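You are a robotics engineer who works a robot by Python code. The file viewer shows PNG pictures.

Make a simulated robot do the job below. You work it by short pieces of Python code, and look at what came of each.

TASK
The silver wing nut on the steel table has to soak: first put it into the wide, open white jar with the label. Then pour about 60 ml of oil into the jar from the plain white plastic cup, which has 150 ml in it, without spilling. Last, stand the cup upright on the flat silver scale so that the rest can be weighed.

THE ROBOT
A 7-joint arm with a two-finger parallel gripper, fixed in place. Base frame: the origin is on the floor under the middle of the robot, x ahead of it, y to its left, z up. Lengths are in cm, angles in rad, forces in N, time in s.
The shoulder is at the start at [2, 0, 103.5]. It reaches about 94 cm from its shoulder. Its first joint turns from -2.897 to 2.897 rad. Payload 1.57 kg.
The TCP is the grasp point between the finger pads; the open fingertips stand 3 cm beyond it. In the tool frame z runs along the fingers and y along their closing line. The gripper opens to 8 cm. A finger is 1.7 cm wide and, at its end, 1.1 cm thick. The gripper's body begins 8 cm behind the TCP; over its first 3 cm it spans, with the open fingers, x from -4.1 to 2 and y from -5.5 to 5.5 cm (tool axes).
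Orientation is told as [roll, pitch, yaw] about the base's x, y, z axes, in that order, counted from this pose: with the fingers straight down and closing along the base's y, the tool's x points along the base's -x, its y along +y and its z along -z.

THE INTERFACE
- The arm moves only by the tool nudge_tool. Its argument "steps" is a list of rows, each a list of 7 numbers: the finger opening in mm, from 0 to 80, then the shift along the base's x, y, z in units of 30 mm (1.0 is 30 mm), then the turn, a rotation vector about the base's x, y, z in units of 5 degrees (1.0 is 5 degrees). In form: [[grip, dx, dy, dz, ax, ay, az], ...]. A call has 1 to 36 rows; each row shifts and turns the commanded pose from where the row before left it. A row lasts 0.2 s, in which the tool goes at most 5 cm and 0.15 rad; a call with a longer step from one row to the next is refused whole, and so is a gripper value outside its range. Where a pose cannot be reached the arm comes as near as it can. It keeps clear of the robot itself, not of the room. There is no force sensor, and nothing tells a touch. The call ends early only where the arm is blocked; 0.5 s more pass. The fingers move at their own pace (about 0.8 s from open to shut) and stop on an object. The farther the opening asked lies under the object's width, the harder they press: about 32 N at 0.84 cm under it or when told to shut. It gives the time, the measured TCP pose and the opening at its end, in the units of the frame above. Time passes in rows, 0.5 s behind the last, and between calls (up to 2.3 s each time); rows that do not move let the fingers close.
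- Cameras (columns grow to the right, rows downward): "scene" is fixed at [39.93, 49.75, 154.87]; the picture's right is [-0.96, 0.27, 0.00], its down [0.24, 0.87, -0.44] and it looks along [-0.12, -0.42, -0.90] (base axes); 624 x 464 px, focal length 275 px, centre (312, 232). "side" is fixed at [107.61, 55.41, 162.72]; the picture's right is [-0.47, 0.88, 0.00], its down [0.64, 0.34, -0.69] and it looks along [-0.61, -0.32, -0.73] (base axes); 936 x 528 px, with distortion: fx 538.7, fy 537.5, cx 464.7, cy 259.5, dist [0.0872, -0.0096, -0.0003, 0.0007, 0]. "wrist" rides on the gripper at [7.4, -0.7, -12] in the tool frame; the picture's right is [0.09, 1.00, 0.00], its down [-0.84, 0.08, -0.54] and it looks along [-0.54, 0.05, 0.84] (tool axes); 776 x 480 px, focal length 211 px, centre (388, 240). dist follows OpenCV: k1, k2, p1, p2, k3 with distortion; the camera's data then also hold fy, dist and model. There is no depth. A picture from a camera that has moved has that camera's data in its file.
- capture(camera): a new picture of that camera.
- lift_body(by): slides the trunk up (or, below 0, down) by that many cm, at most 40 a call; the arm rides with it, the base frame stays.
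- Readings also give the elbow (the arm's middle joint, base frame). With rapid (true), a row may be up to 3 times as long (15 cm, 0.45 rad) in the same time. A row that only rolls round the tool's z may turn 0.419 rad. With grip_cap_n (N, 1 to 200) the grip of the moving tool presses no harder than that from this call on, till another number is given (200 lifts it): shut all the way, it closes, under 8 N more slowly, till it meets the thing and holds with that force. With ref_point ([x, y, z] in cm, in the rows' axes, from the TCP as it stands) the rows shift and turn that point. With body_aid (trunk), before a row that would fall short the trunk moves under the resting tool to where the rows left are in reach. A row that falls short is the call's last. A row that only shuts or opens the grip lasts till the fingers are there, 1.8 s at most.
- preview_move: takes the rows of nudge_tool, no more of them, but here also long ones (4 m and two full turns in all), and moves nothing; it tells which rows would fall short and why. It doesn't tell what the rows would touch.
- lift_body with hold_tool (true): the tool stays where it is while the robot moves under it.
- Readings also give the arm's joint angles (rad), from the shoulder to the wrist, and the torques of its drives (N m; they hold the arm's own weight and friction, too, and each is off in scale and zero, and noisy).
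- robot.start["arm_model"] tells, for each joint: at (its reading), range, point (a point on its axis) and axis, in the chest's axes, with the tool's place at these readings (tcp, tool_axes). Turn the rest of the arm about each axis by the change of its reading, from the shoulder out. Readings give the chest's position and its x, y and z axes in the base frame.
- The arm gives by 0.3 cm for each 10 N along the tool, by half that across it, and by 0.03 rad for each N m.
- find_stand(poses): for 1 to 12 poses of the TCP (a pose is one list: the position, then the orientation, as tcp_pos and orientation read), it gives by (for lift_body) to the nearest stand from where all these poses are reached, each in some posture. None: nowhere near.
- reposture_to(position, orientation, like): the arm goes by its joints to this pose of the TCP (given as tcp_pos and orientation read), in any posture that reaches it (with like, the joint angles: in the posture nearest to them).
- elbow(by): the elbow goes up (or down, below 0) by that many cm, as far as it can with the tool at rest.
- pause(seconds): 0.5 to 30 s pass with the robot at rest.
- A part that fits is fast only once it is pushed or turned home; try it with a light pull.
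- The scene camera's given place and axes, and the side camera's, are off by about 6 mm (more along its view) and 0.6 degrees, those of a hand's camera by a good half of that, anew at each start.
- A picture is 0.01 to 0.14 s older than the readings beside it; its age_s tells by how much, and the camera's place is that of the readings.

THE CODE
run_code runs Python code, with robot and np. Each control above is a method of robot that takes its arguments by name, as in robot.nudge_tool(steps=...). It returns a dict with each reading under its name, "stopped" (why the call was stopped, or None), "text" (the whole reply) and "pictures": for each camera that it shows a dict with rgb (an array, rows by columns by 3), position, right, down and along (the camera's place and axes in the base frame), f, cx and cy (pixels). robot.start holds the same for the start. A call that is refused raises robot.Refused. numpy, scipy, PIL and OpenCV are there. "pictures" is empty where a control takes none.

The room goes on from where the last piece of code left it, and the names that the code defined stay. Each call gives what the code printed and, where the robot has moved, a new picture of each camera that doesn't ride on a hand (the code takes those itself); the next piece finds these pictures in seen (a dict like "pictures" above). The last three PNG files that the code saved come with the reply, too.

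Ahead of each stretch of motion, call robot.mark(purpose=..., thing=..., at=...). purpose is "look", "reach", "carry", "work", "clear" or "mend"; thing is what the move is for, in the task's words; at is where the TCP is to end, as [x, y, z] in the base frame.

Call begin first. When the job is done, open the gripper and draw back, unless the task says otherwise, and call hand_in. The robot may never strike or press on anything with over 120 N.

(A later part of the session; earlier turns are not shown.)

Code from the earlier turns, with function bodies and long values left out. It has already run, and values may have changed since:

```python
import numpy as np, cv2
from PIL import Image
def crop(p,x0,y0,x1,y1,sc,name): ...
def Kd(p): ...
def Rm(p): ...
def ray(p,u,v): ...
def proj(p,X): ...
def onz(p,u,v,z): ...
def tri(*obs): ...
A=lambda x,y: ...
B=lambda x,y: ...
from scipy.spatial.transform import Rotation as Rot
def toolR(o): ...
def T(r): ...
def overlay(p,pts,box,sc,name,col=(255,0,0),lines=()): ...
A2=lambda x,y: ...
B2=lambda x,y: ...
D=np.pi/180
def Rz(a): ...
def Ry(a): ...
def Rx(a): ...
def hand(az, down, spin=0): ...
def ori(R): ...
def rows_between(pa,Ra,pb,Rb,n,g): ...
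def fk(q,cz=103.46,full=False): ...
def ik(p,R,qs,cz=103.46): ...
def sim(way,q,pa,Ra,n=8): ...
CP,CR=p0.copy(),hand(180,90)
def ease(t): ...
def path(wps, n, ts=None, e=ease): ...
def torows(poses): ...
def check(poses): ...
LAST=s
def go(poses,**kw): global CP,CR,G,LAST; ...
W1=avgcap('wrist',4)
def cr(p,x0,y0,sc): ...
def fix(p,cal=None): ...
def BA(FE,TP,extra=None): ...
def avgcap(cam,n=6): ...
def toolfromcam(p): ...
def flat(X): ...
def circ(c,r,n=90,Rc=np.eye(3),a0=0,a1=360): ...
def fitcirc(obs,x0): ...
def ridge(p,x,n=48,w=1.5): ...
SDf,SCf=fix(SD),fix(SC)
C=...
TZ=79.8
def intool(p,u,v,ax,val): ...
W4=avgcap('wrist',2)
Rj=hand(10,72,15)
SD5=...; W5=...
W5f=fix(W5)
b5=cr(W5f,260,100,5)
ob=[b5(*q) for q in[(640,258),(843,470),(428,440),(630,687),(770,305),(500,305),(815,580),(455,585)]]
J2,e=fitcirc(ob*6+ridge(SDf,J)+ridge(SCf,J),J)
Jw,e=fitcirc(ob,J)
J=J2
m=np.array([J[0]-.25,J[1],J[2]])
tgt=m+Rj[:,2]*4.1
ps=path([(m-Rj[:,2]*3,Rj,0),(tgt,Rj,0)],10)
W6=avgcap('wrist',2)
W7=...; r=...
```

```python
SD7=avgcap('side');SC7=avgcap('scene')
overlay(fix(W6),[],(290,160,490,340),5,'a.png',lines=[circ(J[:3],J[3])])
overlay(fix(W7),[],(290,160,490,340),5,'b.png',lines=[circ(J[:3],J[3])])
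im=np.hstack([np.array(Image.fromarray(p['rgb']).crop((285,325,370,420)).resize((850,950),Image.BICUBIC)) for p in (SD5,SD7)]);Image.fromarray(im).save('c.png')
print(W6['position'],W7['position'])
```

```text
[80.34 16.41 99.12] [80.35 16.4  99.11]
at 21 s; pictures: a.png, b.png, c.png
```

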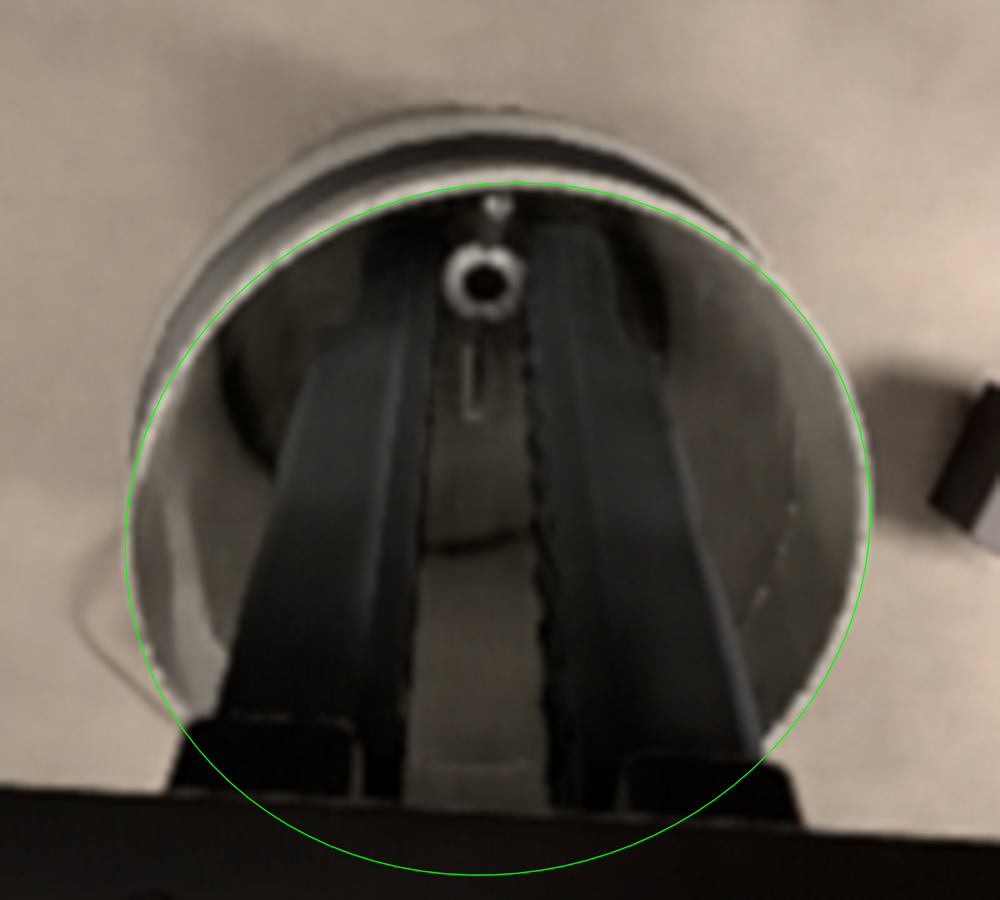

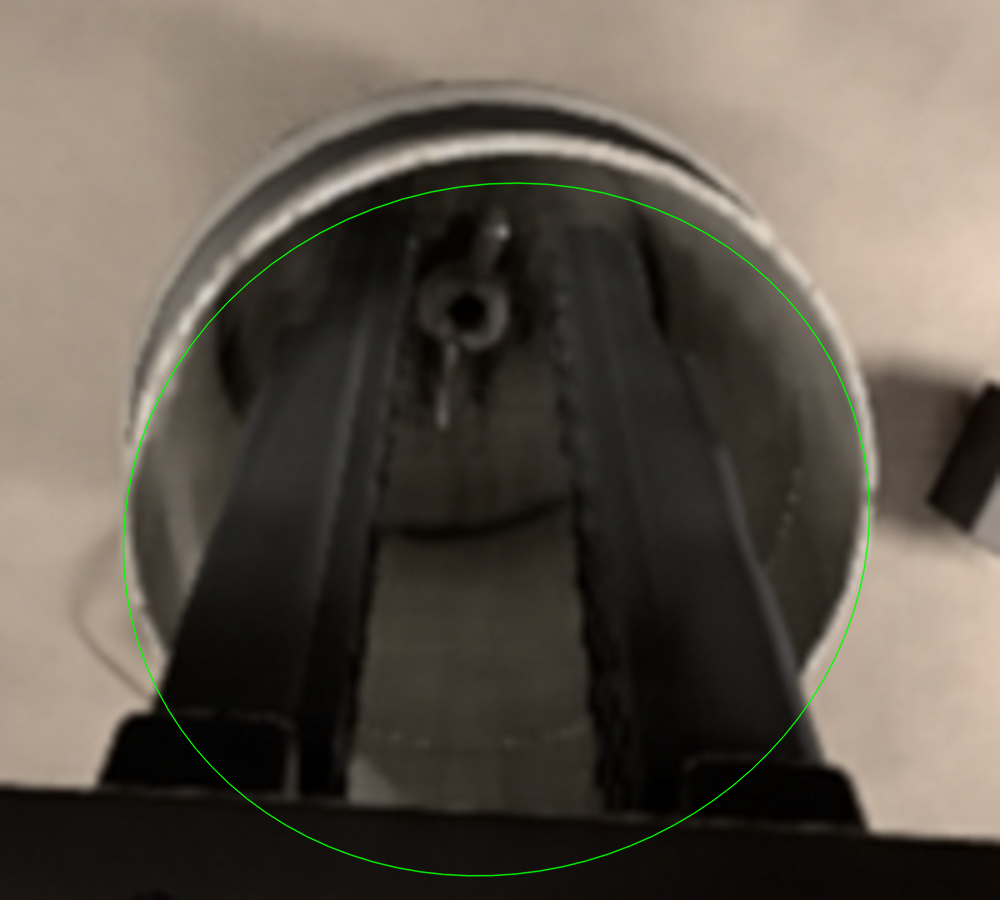

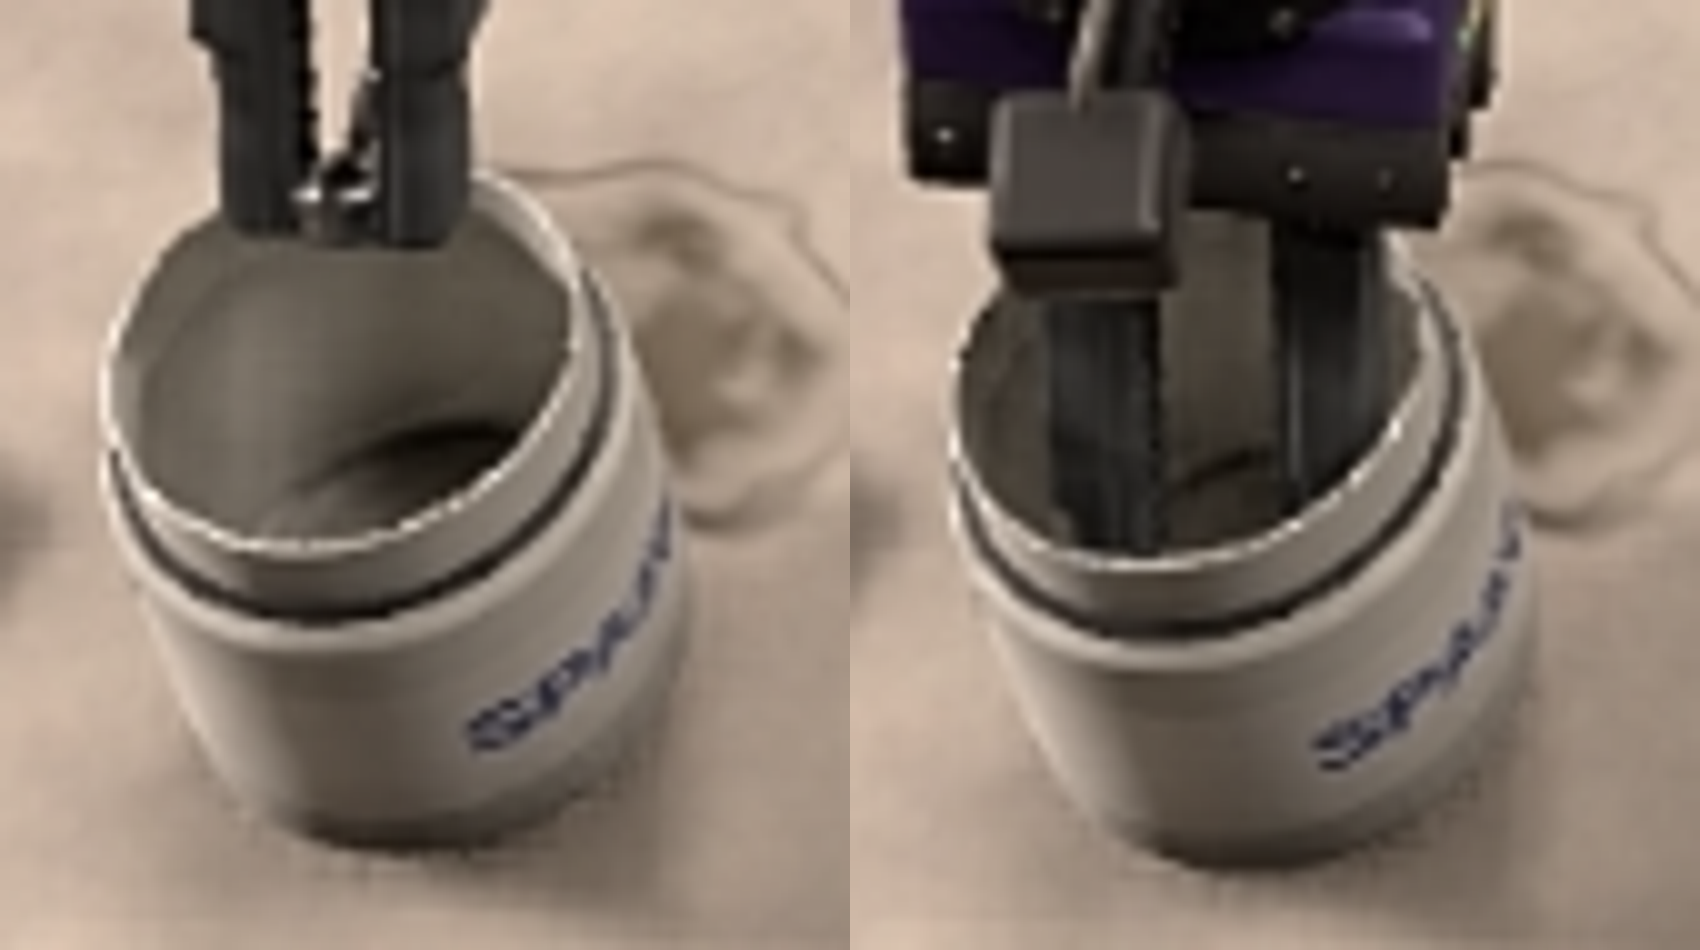

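```python
from scipy.optimize import brentq
H=10.1;rb,rt=2.8,3.65
def hull(w):
    P=[]
    for sy in(-1,1):
        for z in np.arange(-8,3.01,.5):
            th=1.1 if z>-.5 else (1.45 if z>-6.2 else 2.1)
            xm=-.85 if z>-2 else -1.9
            for x in np.linspace(xm,.9,4):
                for y in(0,th/2,th): P.append((x,sy*(w/2+y),z))
    for x in np.linspace(-4.1,2,7):
        for y in np.linspace(-5.5,5.5,12):
            for z in(-8,-9.5,-11,-14): P.append((x,y,z))
    return np.array(P)
def jar_dist(X,Jc):
    r=np.hypot(X[:,0]-Jc[0],X[:,1]-Jc[1]);z=X[:,2]-Jc[2]
    d1=np.hypot(r-3.6,np.maximum(z,0))-.08
    d2=np.hypot(np.maximum(r-4.25,0),np.maximum(z+1.8,0))+np.where(r<3.5,9,0)
    return np.minimum(d1,d2)
def cup_pts(hg): return np.vstack([circ([0,0,z-hg],rb+(rt-rb)*z/H,48) for z in np.linspace(0,H,35)])
def tiltR(azp,th): return Rot.from_rotvec(np.array([-np.sin(azp*D),np.cos(azp*D),0])*th*D).as_matrix()
for dn,phi,hg in[(30,0,4.5),(30,30,4.5),(30,45,4.5),(25,45,4.5),(25,60,4.5),(15,90,4.5)]:
    P=np.vstack([hull(6.4)@hand(0,dn).T,cup_pts(hg)]);azp=90-phi;u=np.array([np.cos(azp*D),np.sin(azp*D),0]);lip=u*3.55+[0,0,H-hg];out=[]
    for th in(40,48,55,62,68,72):
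        X=(P-lip)@tiltR(azp,th).T-u*1.1
        out.append(next(h for h in np.arange(0.5,9,.1) if all(jar_dist(X+[0,0,hh],[0,0,0]).min()>.7 for hh in(h,h+.5,h+1,h+2))))
    print(dn,phi,np.round(out,1))
qn=np.array(LAST['joint angles'])
for az in(0,15,25,35,45):
    Rg=hand(az,28);g=np.array([55.95,21.9,84.3]);print('az',az)
    sim([(CP-Rj[:,2]*10,Rj),((58,13,98),hand((az+10)/2,50,7)),(g-Rg[:,2]*10,Rg),(g,Rg),(g+[0,0,10],Rg)],qn,CP,CR,n=5)
```

```text
30 0 [5.8 4.8 4.1 3.4 2.6 1.5]
30 30 [6.7 4.3 2.5 2.1 1.7 1.5]
30 45 [6.6 4.2 2.5 2.1 1.7 1.5]
25 45 [6.5 4.2 2.5 2.1 1.7 1.5]
25 60 [4.3 3.  2.5 2.1 1.7 1.5]
15 90 [3.8 3.  2.5 2.1 1.7 1.5]
az 0
[75.  12.7 95. ] [-0.39  1.05 -0.59  0.78  0.58  1.11  2.66] 0.0 elbow [ 33.  11. 119.]
[58 13 98] [-0.82  0.4  -0.65  1.99  0.65  0.17  2.62] 0.0 elbow [ 15.  11. 136.]
[47.1 21.9 89. ] [-0.86  0.54 -0.15  2.36  0.81 -0.85  3.  ] 0.0 elbow [ 17.  16. 133.]
[56.  21.9 84.3] [-0.66  0.75 -0.1   2.11  0.68 -0.81  3.  ] 0.0 elbow [ 24.  16. 127.]
[56.  21.9 94.3] [-0.71  0.5  -0.16  2.14  0.83 -0.63  2.78] 0.0 elbow [ 18.  13. 133.]
az 15
[75.  12.7 95. ] [-0.39  1.05 -0.59  0.78  0.58  1.11  2.66] 0.0 elbow [ 33.  11. 119.]
[58 13 98] [-0.57  0.35 -0.39  1.99  0.76  0.17  2.33] 0.0 elbow [ 16.   7. 136.]
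[47.4 19.6 89. ] [-0.16  0.53  0.37  2.47  0.34 -0.97  2.88] 0.0 elbow [ 23.   5. 133.]
[56.  21.9 84.3] [-0.17  0.76  0.32  2.17  0.29 -0.89  2.83] 0.0 elbow [ 29.   6. 127.]
[56.  21.9 94.3] [-0.16  0.48  0.33  2.2   0.4  -0.66  2.77] 0.0 elbow [ 21.   4. 134.]
az 25
[75.  12.7 95. ] [-0.39  1.05 -0.59  0.78  0.58  1.11  2.66] 0.0 elbow [ 33.  11. 119.]
[58 13 98] [-0.42  0.34 -0.26  1.99  0.87  0.19  2.12] 0.0 elbow [ 16.   5. 136.]
[47.9 18.2 89. ] [-1.09  0.68 -0.81  2.48  2.86  1.01  0.57] 0.0 elbow [ 16.  21. 130.]
[56.  21.9 84.3] [-1.12  1.02 -0.88  2.18  2.86  0.97  0.85] 0.0 elbow [ 18.  27. 120.]
[56.  21.9 94.3] [-1.21  0.73 -1.01  2.21  2.64  0.78  0.89] 0.0 elbow [ 14.  23. 129.]
az 35
[75.  12.7 95. ] [-0.39  1.05 -0.59  0.78  0.58  1.11  2.66] 0.0 elbow [ 33.  11. 119.]
[58 13 98] [-0.34  0.34 -0.19  1.99  0.98  0.24  1.91] 0.0 elbow [ 17.   4. 136.]
[48.7 16.8 89. ] [-0.6   0.56 -0.46  2.44  2.59  1.02  0.34] 0.0 elbow [ 21.  11. 132.]
[56.  21.9 84.3] [-0.61  0.78 -0.39  2.15  2.69  0.95  0.4 ] 0.0 elbow [ 25.  15. 127.]
[56.  21.9 94.3] [-0.63  0.5  -0.41  2.18  2.53  0.72  0.5 ] 0.0 elbow [ 19.  11. 133.]
az 45
[75.  12.7 95. ] [-0.39  1.05 -0.59  0.78  0.58  1.11  2.66] 0.0 elbow [ 33.  11. 119.]
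[58 13 98] [-0.29  0.34 -0.17  1.97  1.06  0.31  1.75] 0.0 elbow [ 17.   4. 136.]
[49.7 15.7 89. ] [-0.25  0.55 -0.22  2.35  2.28  0.99  0.3 ] 0.0 elbow [ 23.   5. 132.]
[56.  21.9 84.3] [-0.33  0.76 -0.16  2.1   2.42  0.91  0.31] 0.0 elbow [ 28.   8. 127.]
[56.  21.9 94.3] [-0.32  0.5  -0.15  2.13  2.25  0.74  0.51] 0.0 elbow [ 21.   6. 133.]
at 21 s; pictures: none, as the robot has not moved
```

```python
J=np.array([77.45,13.15,89.2,3.57])
DN=27;HG=4.6;AZ=40
Rg=hand(AZ,DN);g=np.array([55.95,21.9,TZ+HG])
def cyl_dist(X,c,z0,z1,r0,r1):
    r=np.hypot(X[:,0]-c[0],X[:,1]-c[1]);rr=r0+(r1-r0)*np.clip((X[:,2]-z0)/(z1-z0),0,1)
    return np.hypot(np.maximum(r-rr,0),np.maximum(X[:,2]-z1,0))
def simposes(ps,q,show=3):
    for i,(p,R,gg) in enumerate(ps):
        q2,e=ik(p,R,q);X=p+hull(gg/10)@R.T
        if i%show==0 or i==len(ps)-1: print(i,np.round(p,1),round(gg),np.round(q2,2),'dq %.2f e %.2f'%(np.abs(q2-q).max(),e),'jar %.1f cup %.1f zmin %.1f'%(jar_dist(X,J).min(),cyl_dist(X,C,TZ,90,2.8,3.7).min(),X[:,2].min()))
        q=q2
    return q
out=CP-Rj[:,2]*9+[.25,.05,0]
wp=[(CP-Rj[:,2]*4.5+[.25,.05,0],Rj,21),(out,Rj,21),((69,11.8,97.5),hand(22,64,10),45),((59,11.5,96),hand(40,47,3),80),((51.5,14.6,91.5),hand(42,32),80),(g-Rg[:,2]*8,Rg,80)]
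ps=path(wp,34,ts=[0,.085,.17,.33,.62,.88,1]);check(ps);q=simposes(ps,qn,2)
def pourpose(th,h,azh=32,phi=30,d=1.1,hg=HG):
    azp=azh-(90-phi);u=np.array([np.cos(azp*D),np.sin(azp*D),0]);Tm=tiltR(azp,th);lip=u*3.55+[0,0,H-hg]
    L=J[:3]-u*d+[0,0,h];return L-Tm@lip,Tm@hand(azh,DN)
sim([(g,Rg),(g+[0,0,8],Rg),pourpose(0,7,d=4.5),pourpose(25,6,d=2.5),pourpose(48,4.3),pourpose(60,2.5),pourpose(70,2),pourpose(0,7,d=4.5),((65,35,95),hand(45,DN)),((64,51,86.5),hand(55,DN))],q,ps[-1][0],Rg)
```

```text
max step cm 2.14 rad 0.059 every row is in reach
0 [78.1 13.3 85.6] 21 [-0.32  1.29 -0.57  0.54  0.61  1.08  2.72] dq 0.01 e 0.00 jar -0.0 cup 11.3 zmin 82.3
2 [77.9 13.2 86.4] 21 [-0.32  1.27 -0.57  0.57  0.61  1.08  2.71] dq 0.02 e 0.00 jar -0.1 cup 11.4 zmin 83.2
4 [77.4 13.2 88.1] 21 [-0.34  1.23 -0.57  0.61  0.6   1.08  2.7 ] dq 0.02 e 0.00 jar -0.0 cup 11.5 zmin 84.8
6 [76.7 13.  90.6] 21 [-0.35  1.17 -0.58  0.67  0.6   1.09  2.69] dq 0.03 e 0.00 jar 1.0 cup 12.2 zmin 87.3
8 [75.7 12.9 93.8] 21 [-0.37  1.09 -0.59  0.73  0.59  1.11  2.68] dq 0.04 e 0.00 jar 1.5 cup 13.6 zmin 90.5
10 [73.2 12.4 96.1] 31 [-0.42  0.92 -0.56  1.01  0.6   0.97  2.53] dq 0.16 e 0.00 jar 3.7 cup 13.9 zmin 92.8
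12 [69.4 11.8 97.5] 43 [-0.45  0.74 -0.52  1.31  0.64  0.8   2.35] dq 0.14 e 0.00 jar 6.3 cup 11.4 zmin 94.2
14 [66.1 11.7 97.4] 54 [-0.4   0.61 -0.41  1.54  0.74  0.64  2.14] dq 0.12 e 0.00 jar 7.6 cup 8.5 zmin 94.1
16 [62.9 11.6 96.9] 66 [-0.29  0.5  -0.26  1.73  0.92  0.53  1.84] dq 0.16 e 0.00 jar 9.1 cup 5.9 zmin 93.8
18 [59.9 11.5 96.2] 77 [-0.14  0.44 -0.11  1.89  1.2   0.48  1.45] dq 0.21 e 0.00 jar 10.7 cup 4.0 zmin 93.2
20 [57.  11.8 95.3] 80 [-0.06  0.4  -0.04  2.04  1.55  0.49  1.06] dq 0.19 e 0.00 jar 12.6 cup 3.1 zmin 92.5
22 [54.2 12.7 94. ] 80 [-0.07  0.39 -0.05  2.18  1.89  0.57  0.71] dq 0.16 e 0.00 jar 14.6 cup 2.4 zmin 91.3
24 [52.2 13.9 92.5] 80 [-0.1   0.41 -0.06  2.27  2.12  0.68  0.49] dq 0.10 e 0.00 jar 15.9 cup 2.0 zmin 90.0
26 [51.3 14.9 91. ] 80 [-0.13  0.46 -0.07  2.32  2.26  0.78  0.35] dq 0.07 e 0.00 jar 16.5 cup 1.8 zmin 88.8
28 [50.8 16.  89.7] 80 [-0.16  0.51 -0.07  2.35  2.38  0.86  0.25] dq 0.05 e 0.00 jar 16.9 cup 1.9 zmin 87.5
30 [50.6 16.8 88.6] 80 [-0.18  0.55 -0.06  2.36  2.46  0.91  0.2 ] dq 0.03 e 0.00 jar 17.1 cup 2.1 zmin 86.5
32 [50.5 17.3 88.1] 80 [-0.19  0.57 -0.06  2.36  2.49  0.94  0.17] dq 0.01 e 0.00 jar 17.2 cup 2.2 zmin 86.0
33 [50.5 17.3 88. ] 80 [-0.19  0.58 -0.06  2.36  2.5   0.94  0.17] dq 0.00 e 0.00 jar 17.2 cup 2.2 zmin 85.9
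[56.  21.9 84.4] [-0.26  0.75 -0.03  2.13  2.59  0.88  0.17] 0.0 elbow [ 28.   7. 127.]
[56.  21.9 92.4] [-0.23  0.53 -0.    2.17  2.49  0.72  0.3 ] 0.0 elbow [ 23.   5. 133.]
[70.3 16.9 90.7] [-0.12  0.77  0.    1.72  2.35  0.56  0.5 ] 0.0 elbow [ 30.   3. 127.]
[70.3 16.9 91.7] [-0.02  0.79  0.07  1.53  1.46  0.54  1.63] 0.0 elbow [ 30.   1. 126.]
[70.8 16.7 92.5] [-0.06  0.89 -0.07  1.27  1.17  0.91  2.28] 0.0 elbow [ 32.   2. 123.]
[70.7 16.7 92. ] [-0.04  0.98 -0.08  1.12  1.13  1.09  2.5 ] 0.0 elbow [ 34.   1. 120.]
[70.8 16.7 92.7] [-0.02  1.06 -0.08  0.97  1.12  1.25  2.69] 0.0 elbow [ 35.   0. 118.]
[70.3 16.9 90.7] [-0.24  0.78 -0.16  1.72  2.33  0.62  0.61] 0.0 elbow [ 29.   6. 127.]
[65 35 95] [-0.43  0.72 -0.04  1.67  2.28  0.47  0.65] 0.0 elbow [ 26.  11. 128.]
[64.  51.  86.5] [-0.57  1.06  0.05  1.26  2.22  0.38  0.67] 0.0 elbow [ 30.  18. 118.]
at 21 s; pictures: scene, side
```

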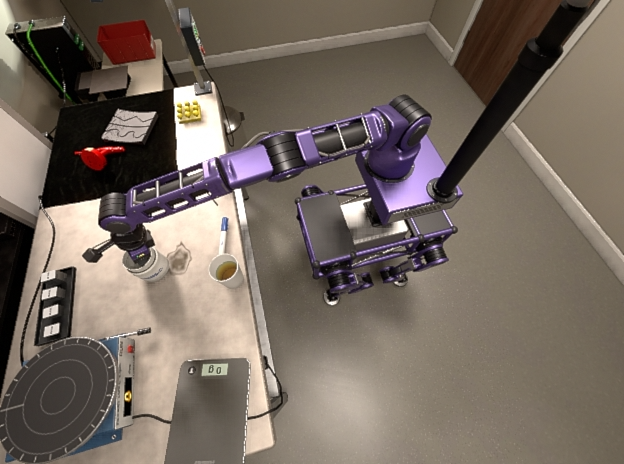

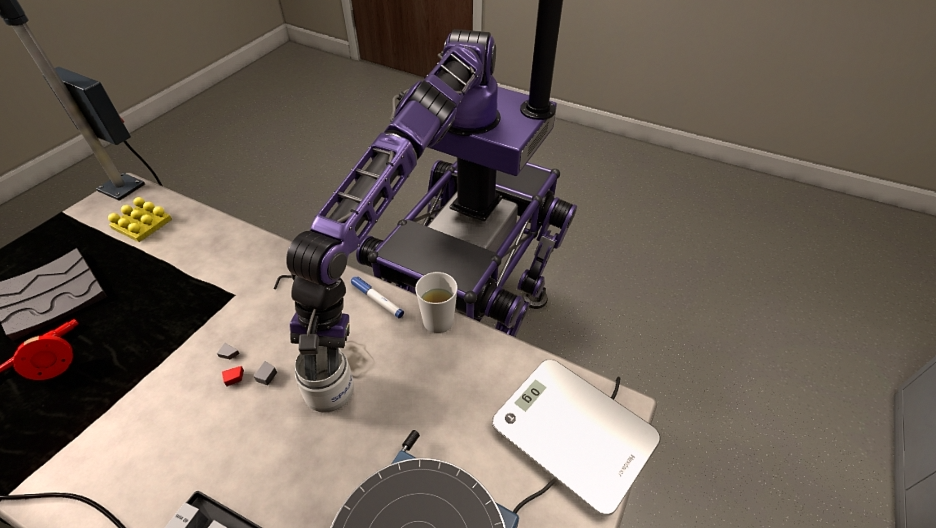

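```python
a_=CP+[.1,.05,2.2]
out=a_-Rj[:,2]*7
wp=[(a_,Rj,21),(out,Rj,21),((69,11.5,98),hand(22,64,10),45),((58.5,10.8,96.5),hand(40,47,3),80),((51,14.2,91.8),hand(42,32),80),(g-Rg[:,2]*8,Rg,80)]
ps=path(wp,32,ts=[0,.045,.18,.34,.63,.89,1])
ps=[(p,R,21. if i<9 else 80.) for i,(p,R,gg) in enumerate(ps)]
check(ps);q=simposes(ps[:13],qn,1)
print(min(cyl_dist(p+hull(8)@R.T,C,TZ,90,2.8,3.7).min() for p,R,_ in ps))
```

```text
max step cm 2.46 rad 0.063 every row is in reach
0 [78.1 13.3 85.6] 21 [-0.31  1.3  -0.57  0.54  0.61  1.08  2.72] dq 0.00 e 0.00 jar -0.0 cup 11.4 zmin 82.3
1 [78.1 13.3 86. ] 21 [-0.31  1.3  -0.57  0.53  0.61  1.09  2.72] dq 0.01 e 0.00 jar 0.0 cup 11.5 zmin 82.7
2 [78.2 13.3 86.5] 21 [-0.31  1.29 -0.57  0.51  0.6   1.1   2.73] dq 0.01 e 0.00 jar -0.0 cup 11.7 zmin 83.3
3 [78.2 13.3 87.3] 21 [-0.31  1.29 -0.58  0.5   0.6   1.12  2.73] dq 0.02 e 0.00 jar -0.0 cup 11.9 zmin 84.1
4 [78.2 13.3 88.4] 21 [-0.3   1.28 -0.58  0.49  0.6   1.14  2.74] dq 0.02 e 0.00 jar 0.0 cup 12.2 zmin 85.1
5 [77.9 13.3 89.8] 21 [-0.31  1.25 -0.58  0.51  0.6   1.15  2.73] dq 0.03 e 0.00 jar 0.2 cup 12.6 zmin 86.5
6 [77.5 13.2 91.4] 21 [-0.32  1.21 -0.58  0.55  0.59  1.15  2.72] dq 0.04 e 0.00 jar 0.6 cup 13.1 zmin 88.1
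7 [76.8 13.1 93. ] 21 [-0.34  1.16 -0.59  0.61  0.59  1.15  2.71] dq 0.06 e 0.00 jar 1.5 cup 13.6 zmin 89.7
8 [76.  12.9 94.4] 21 [-0.36  1.1  -0.59  0.7   0.59  1.13  2.68] dq 0.08 e 0.00 jar 2.1 cup 14.1 zmin 91.2
9 [74.7 12.6 95.7] 80 [-0.4   1.   -0.58  0.88  0.6   1.04  2.59] dq 0.18 e 0.00 jar 3.4 cup 13.1 zmin 92.2
10 [72.7 12.2 96.9] 80 [-0.43  0.88 -0.56  1.06  0.61  0.95  2.5 ] dq 0.19 e 0.00 jar 5.1 cup 12.3 zmin 93.4
11 [70.4 11.7 97.8] 80 [-0.45  0.78 -0.53  1.24  0.62  0.85  2.4 ] dq 0.17 e 0.00 jar 6.5 cup 10.9 zmin 94.3
12 [68.4 11.4 98. ] 80 [-0.44  0.69 -0.49  1.38  0.66  0.76  2.29] dq 0.14 e 0.00 jar 7.3 cup 9.5 zmin 94.6
2.123204154593006
at 21 s; pictures: scene, side
```

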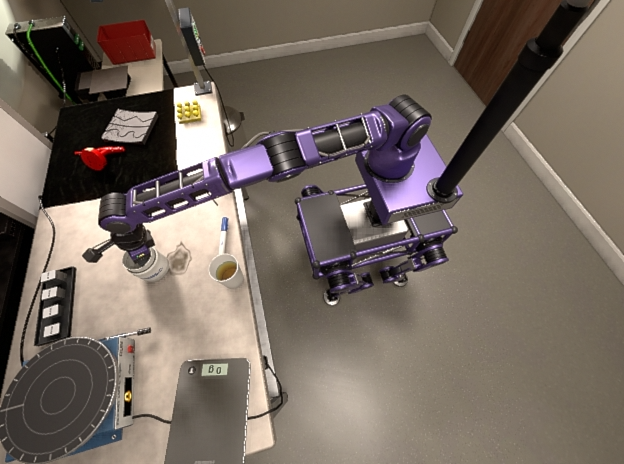

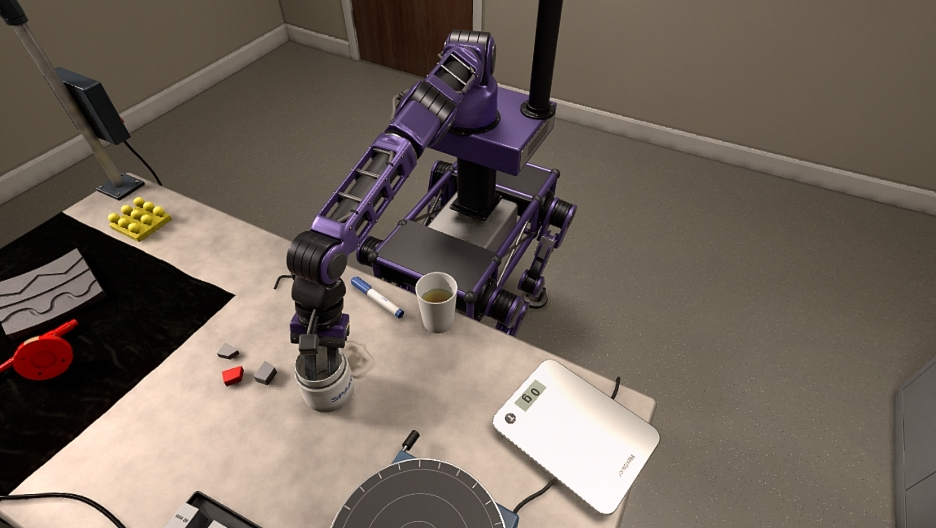

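```python
def inner(X):
    r=np.hypot(X[:,0]-J[0],X[:,1]-J[1]);z=X[:,2]-J[2]
    return np.minimum(np.hypot(3.5-r,np.maximum(z,0)+np.maximum(-2-z,0))*np.where((r>3.5)&(z<0),-1,1),np.where(z<0,3.9-r,9)).min()
Hh=hull(2.1)@Rj.T
best=[]
for sft in(0,1,2,3,4.5,6,7):
    b=max((inner(CP-Rj[:,2]*sft+[dx,dy,0]+Hh),dx,dy) for dx in np.arange(-.4,1.5,.1) for dy in np.arange(-.5,.5,.1));print(sft,np.round(b,2),round(inner(CP-Rj[:,2]*sft+Hh),2))
```

```text
0 [-0.14  0.1   0.2 ] -0.15
1 [ 0.13  0.3  -0.  ] -0.15
2 [0.35 0.6  0.1 ] -0.15
3 [0.49 0.8  0.1 ] 0.38
4.5 [0.83 0.4  0.1 ] 0.67
6 [1.08 0.5  0.1 ] 0.74
7 [1.18 0.7  0.1 ] 0.74
at 21 s; pictures: none, as the robot has not moved
```

```python
ax=-Rj[:,2]
wp=[(CP+ax*2+[.55,.08,0],Rj,21),(CP+ax*4.5+[.45,.1,0],Rj,21),(CP+ax*9+[.5,.1,0],Rj,21),((69,11.5,98),hand(22,64,10),45),((58.5,10.8,96.5),hand(40,47,3),80),((51,14.2,91.8),hand(42,32),80),(g-Rg[:,2]*8,Rg,80)]
ps=path(wp,33,ts=[0,.04,.09,.18,.34,.63,.89,1])
ps=[(p,R,21. if i<10 else 80.) for i,(p,R,gg) in enumerate(ps)]
print([round(inner(p+Hh),2) for p,R,_ in ps[:10]])
robot.mark(purpose='clear',thing='wide white jar',at=list(map(float,ps[8][0])))
robot.mark(purpose='reach',thing='plain white plastic cup',at=list(map(float,g)))
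r=go(ps)
W8=avgcap('wrist',4);SD8=avgcap('side');SC8=avgcap('scene')
overlay(fix(W8),[],(200,20,580,320),4,'a.png',lines=[circ(C[:3],C[3]),circ([C[0],C[1],TZ],2.8),circ(J[:3],J[3])])
overlay(fix(SD8),[],(280,230,480,420),6,'b.png',lines=[circ(C[:3],C[3]),circ(J[:3],J[3])])
```

```text
[np.float64(-0.15), np.float64(-0.02), np.float64(0.1), np.float64(0.21), np.float64(0.31), np.float64(0.73), np.float64(0.98), np.float64(1.13), np.float64(1.56), np.float64(2.6)]
t 27.7 stopped None tcp [50.41 17.2  87.88] err [-0.08 -0.12 -0.15] [-0.13  0.08 -0.08] w 7.99 
 q [-0.159, 0.581, -0.028, 2.358, 2.505, 0.939, 0.148] chest [-0.1, 0.07, 103.74] tau [-0.62, -15.2, 1.84, -2.86, 0.02, 0.85, -0.11]
at 28 s; pictures: scene, side, a.png, b.png
```

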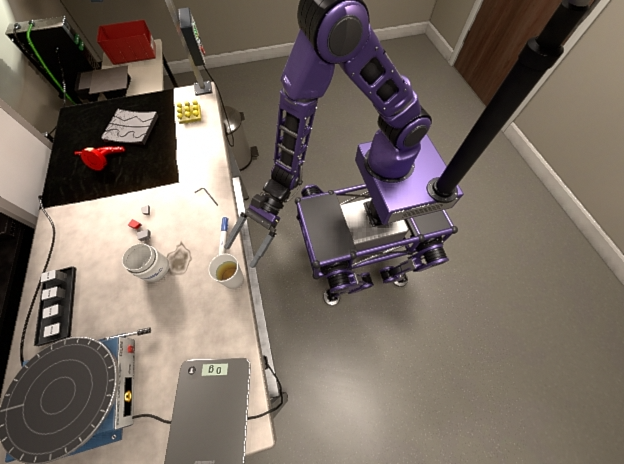

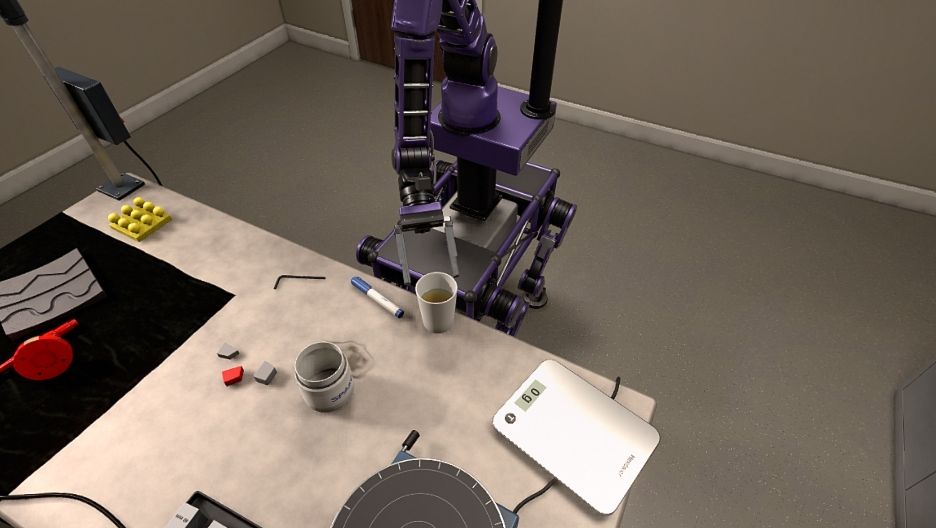

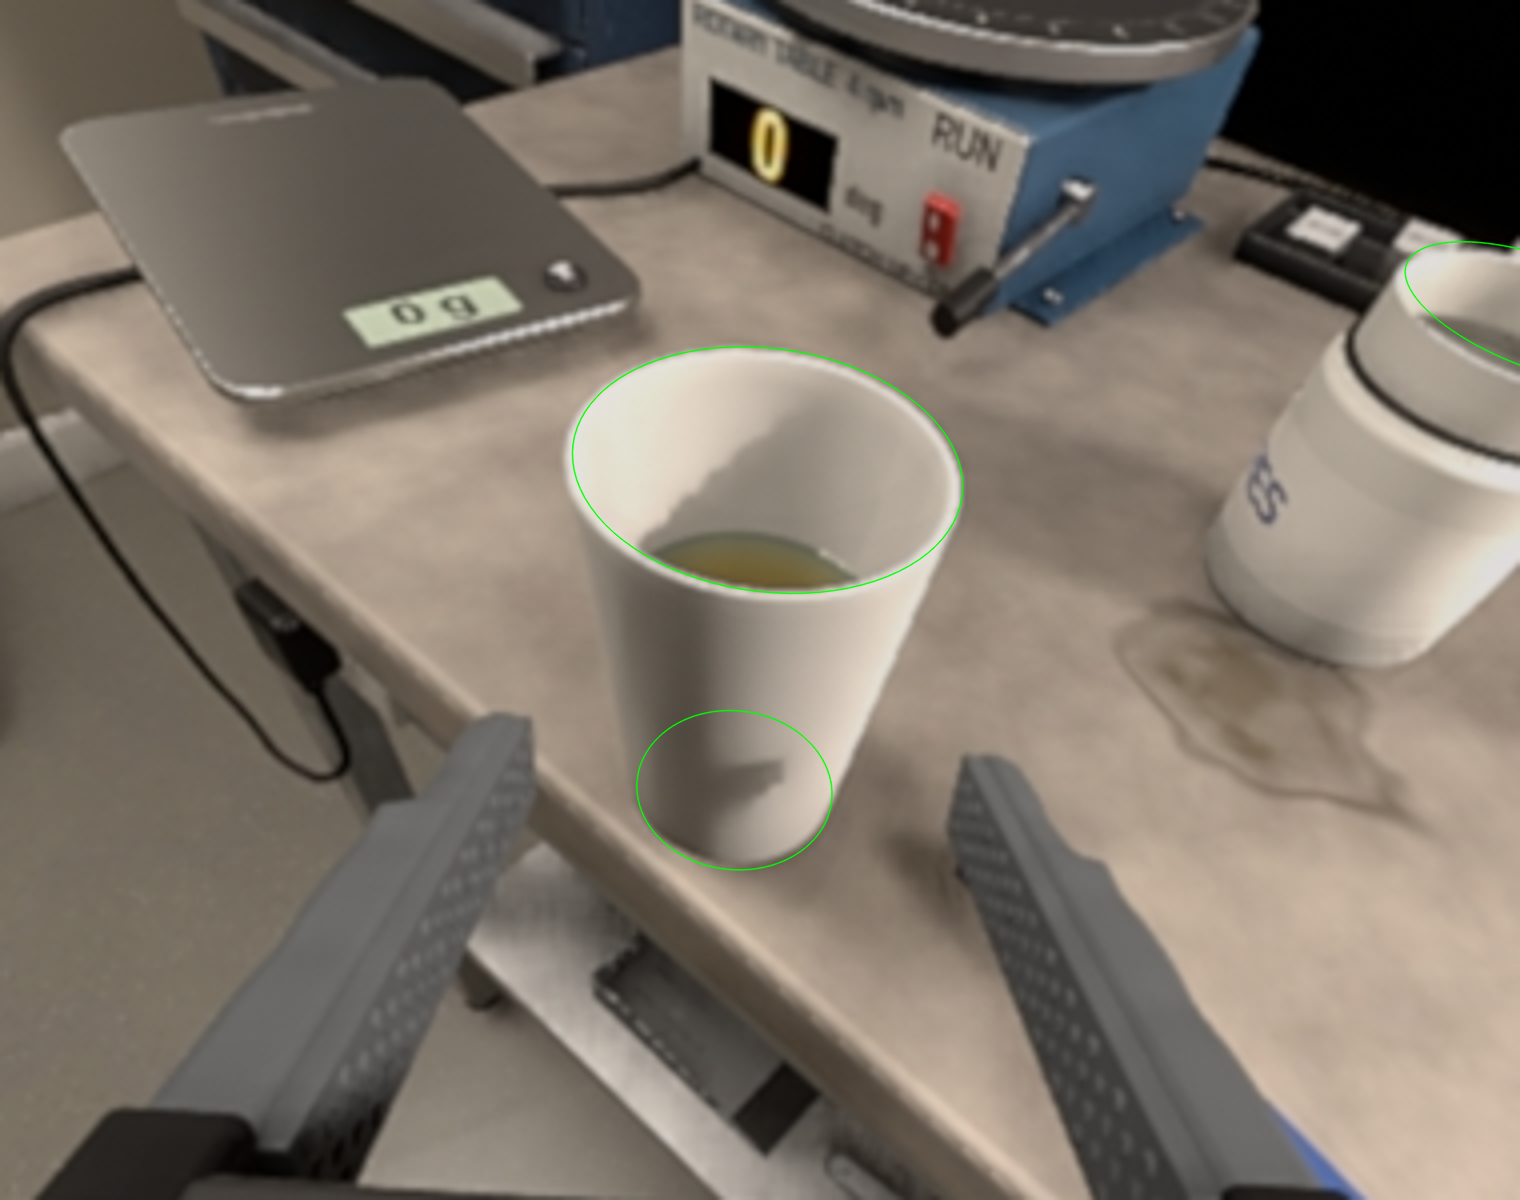

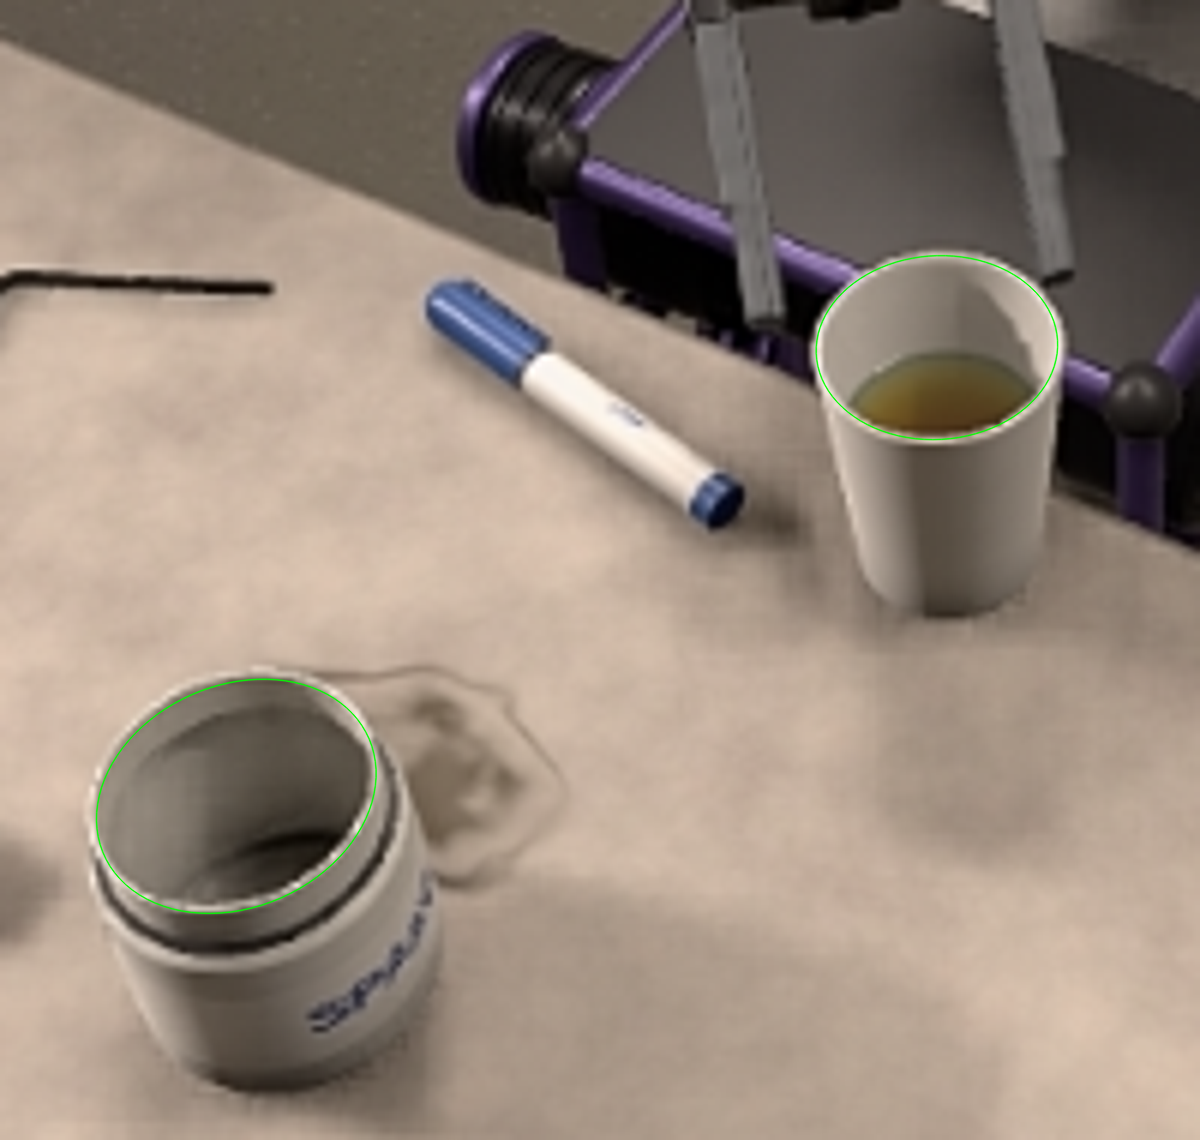

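```python
W8f=fix(W8);a8=cr(W8f,200,20,4)
w1c=cr(fix(W1),0,110,6)
ob=[a8(*q) for q in[(745,349),(569,455),(790,596),(960,488),(610,385),(880,390),(915,560),(640,553)]]+[w1c(*q) for q in[(20,240),(250,335),(470,495),(610,720),(470,828),(160,748)]]
C2,e=fitcirc(ob*3+ridge(SDf,C)+ridge(SCf,C),C);print(C2,e[:14])
C2=fitcirc(ridge(W8f,C2)*2+ob[8:]*3+ridge(SDf,C)+ridge(SCf,C),C2)[0];print(C2)
C=C2
J8,e=fitcirc(ridge(fix(SD8),J)+ridge(fix(SC8),J),J);print(J8,e.std())
g=np.array([C[0],C[1],TZ+HG]);gc=g+[.06,.08,.1]
robot.mark(purpose='reach',thing='plain white plastic cup',at=list(map(float,g)))
ps=path([(gc,Rg,80)],10);r=go(ps)
W9=avgcap('wrist',6);SD9=avgcap('side');SC9=avgcap('scene')
overlay(fix(W9),[],(240,0,540,300),4,'a.png',lines=[circ(C[:3],C[3]),circ([C[0],C[1],TZ],2.8)])
overlay(fix(SD9),[],(390,230,490,350),9,'b.png',lines=[circ(C[:3],C[3])])
```

```text
[56.00333294 21.91008237 89.82150925  3.58450409] [ 0.7  0.9 -0.7 -0.4  1.  -1.2 -1.5 -1.   0.5  1.2  1.2  0.8 -0.4 -0.4]
[55.982593   21.94922986 89.799506    3.5685119 ]
[77.36267105 12.93726718 89.21575675  3.62853707] 0.3012996299142958
t 30.2 stopped None tcp [55.84 22.06 84.53] err [-0.2   0.03  0.03] [-0.11  0.1  -0.14] w 7.99 
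 q [-0.229, 0.749, 0.005, 2.131, 2.594, 0.866, 0.148] chest [-0.1, 0.07, 103.74] tau [-0.59, -17.26, 1.66, -3.19, 0.19, 0.98, -0.21]
at 30 s; pictures: scene, side, a.png, b.png
```

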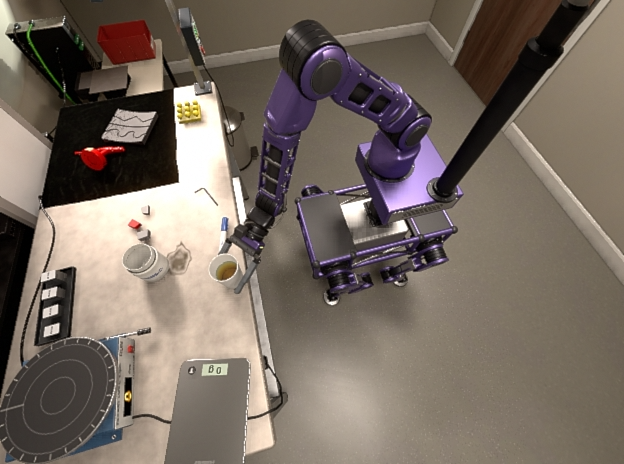

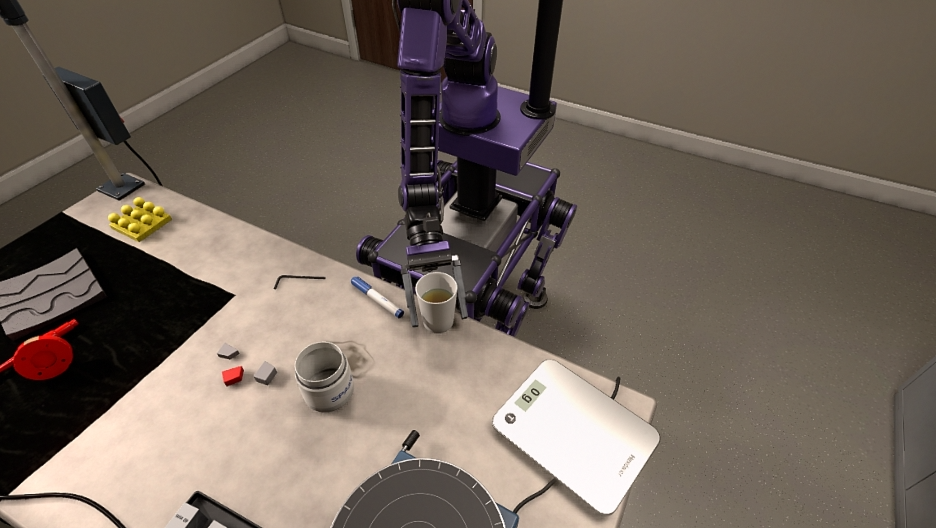

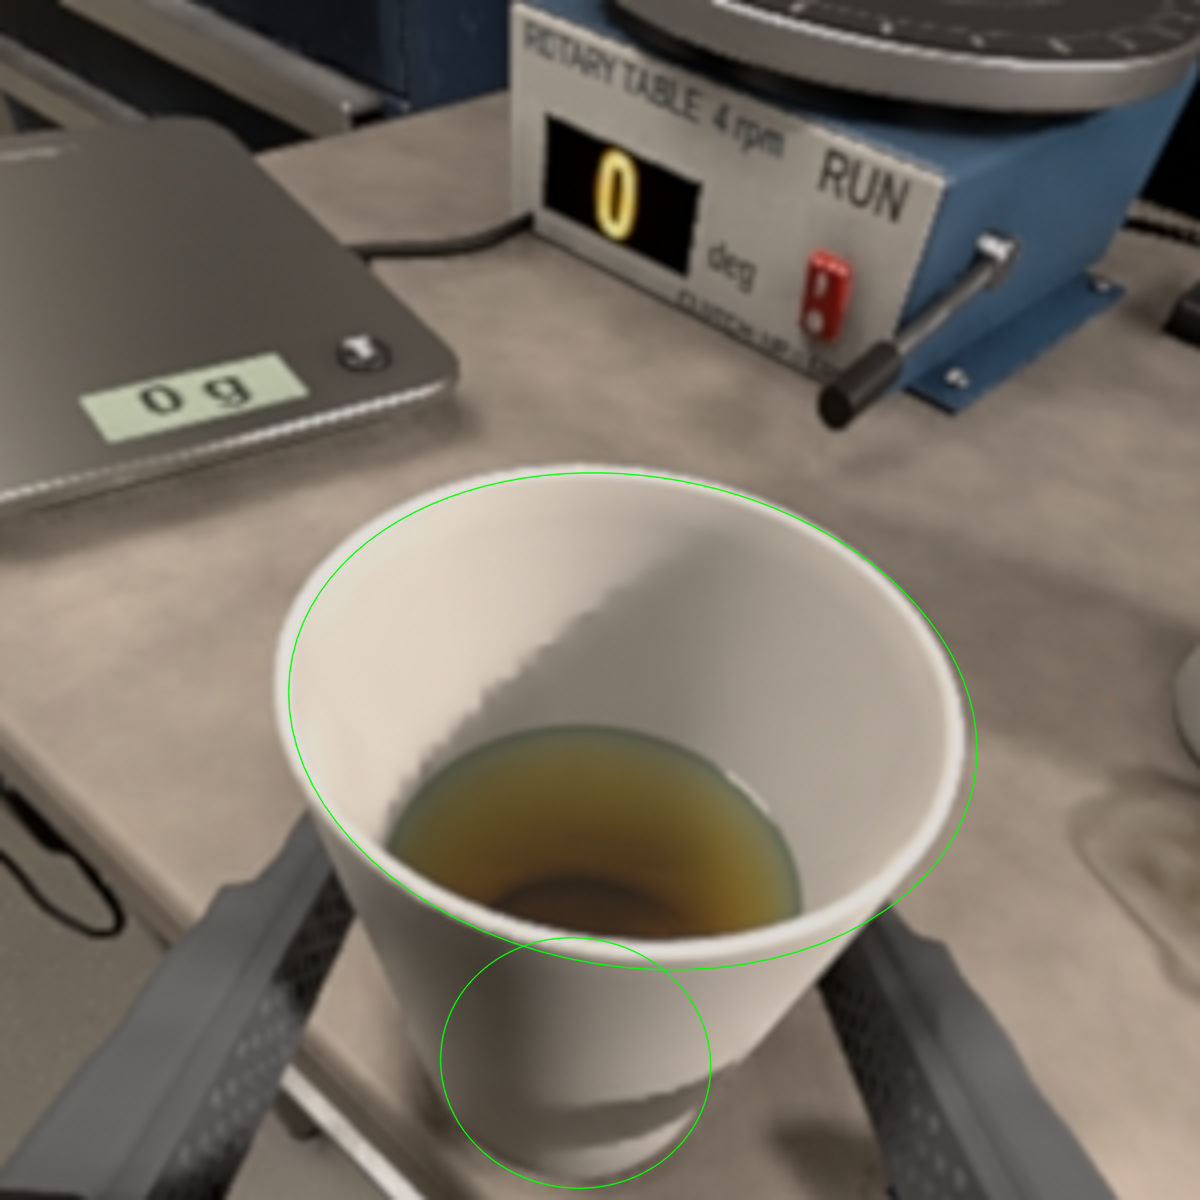

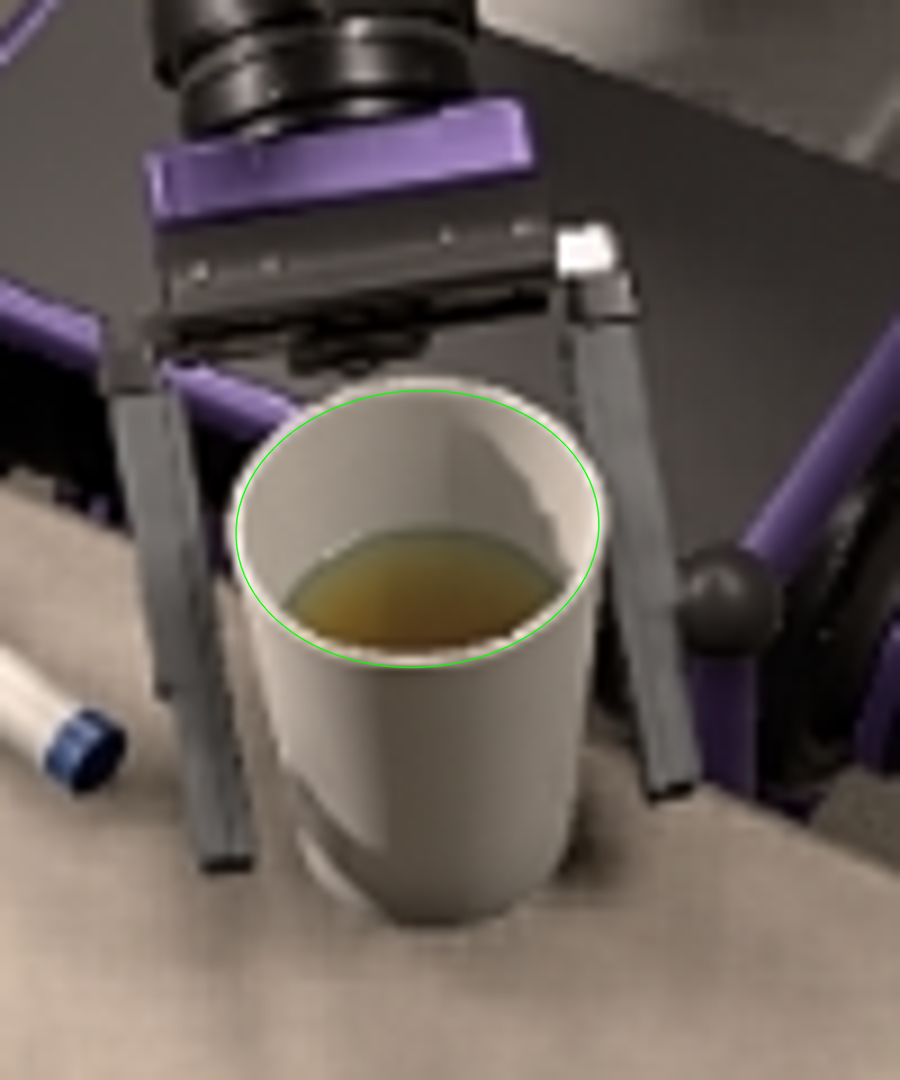

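```python
r=go([(CP,CR,0.)],grip_cap_n=12)
W10=avgcap('wrist',8);SD10=avgcap('side');SC10=avgcap('scene')
crop(W10,295,105,495,305,6,'a.png')
crop(SD10,405,262,470,340,13,'b.png')
crop(SC10,200,245,255,300,18,'c.png')
```

```text
t 31.9 stopped None tcp [55.83 22.07 84.52] err [-0.21  0.04  0.02] [-0.    0.04 -0.09] w 6.62 
 q [-0.229, 0.749, 0.007, 2.131, 2.594, 0.866, 0.15] chest [-0.1, 0.07, 103.74] tau [-0.78, -17.11, 1.19, -3.17, 0.11, 0.87, -0.12]
at 32 s; pictures: scene, side, a.png, b.png, c.png
```

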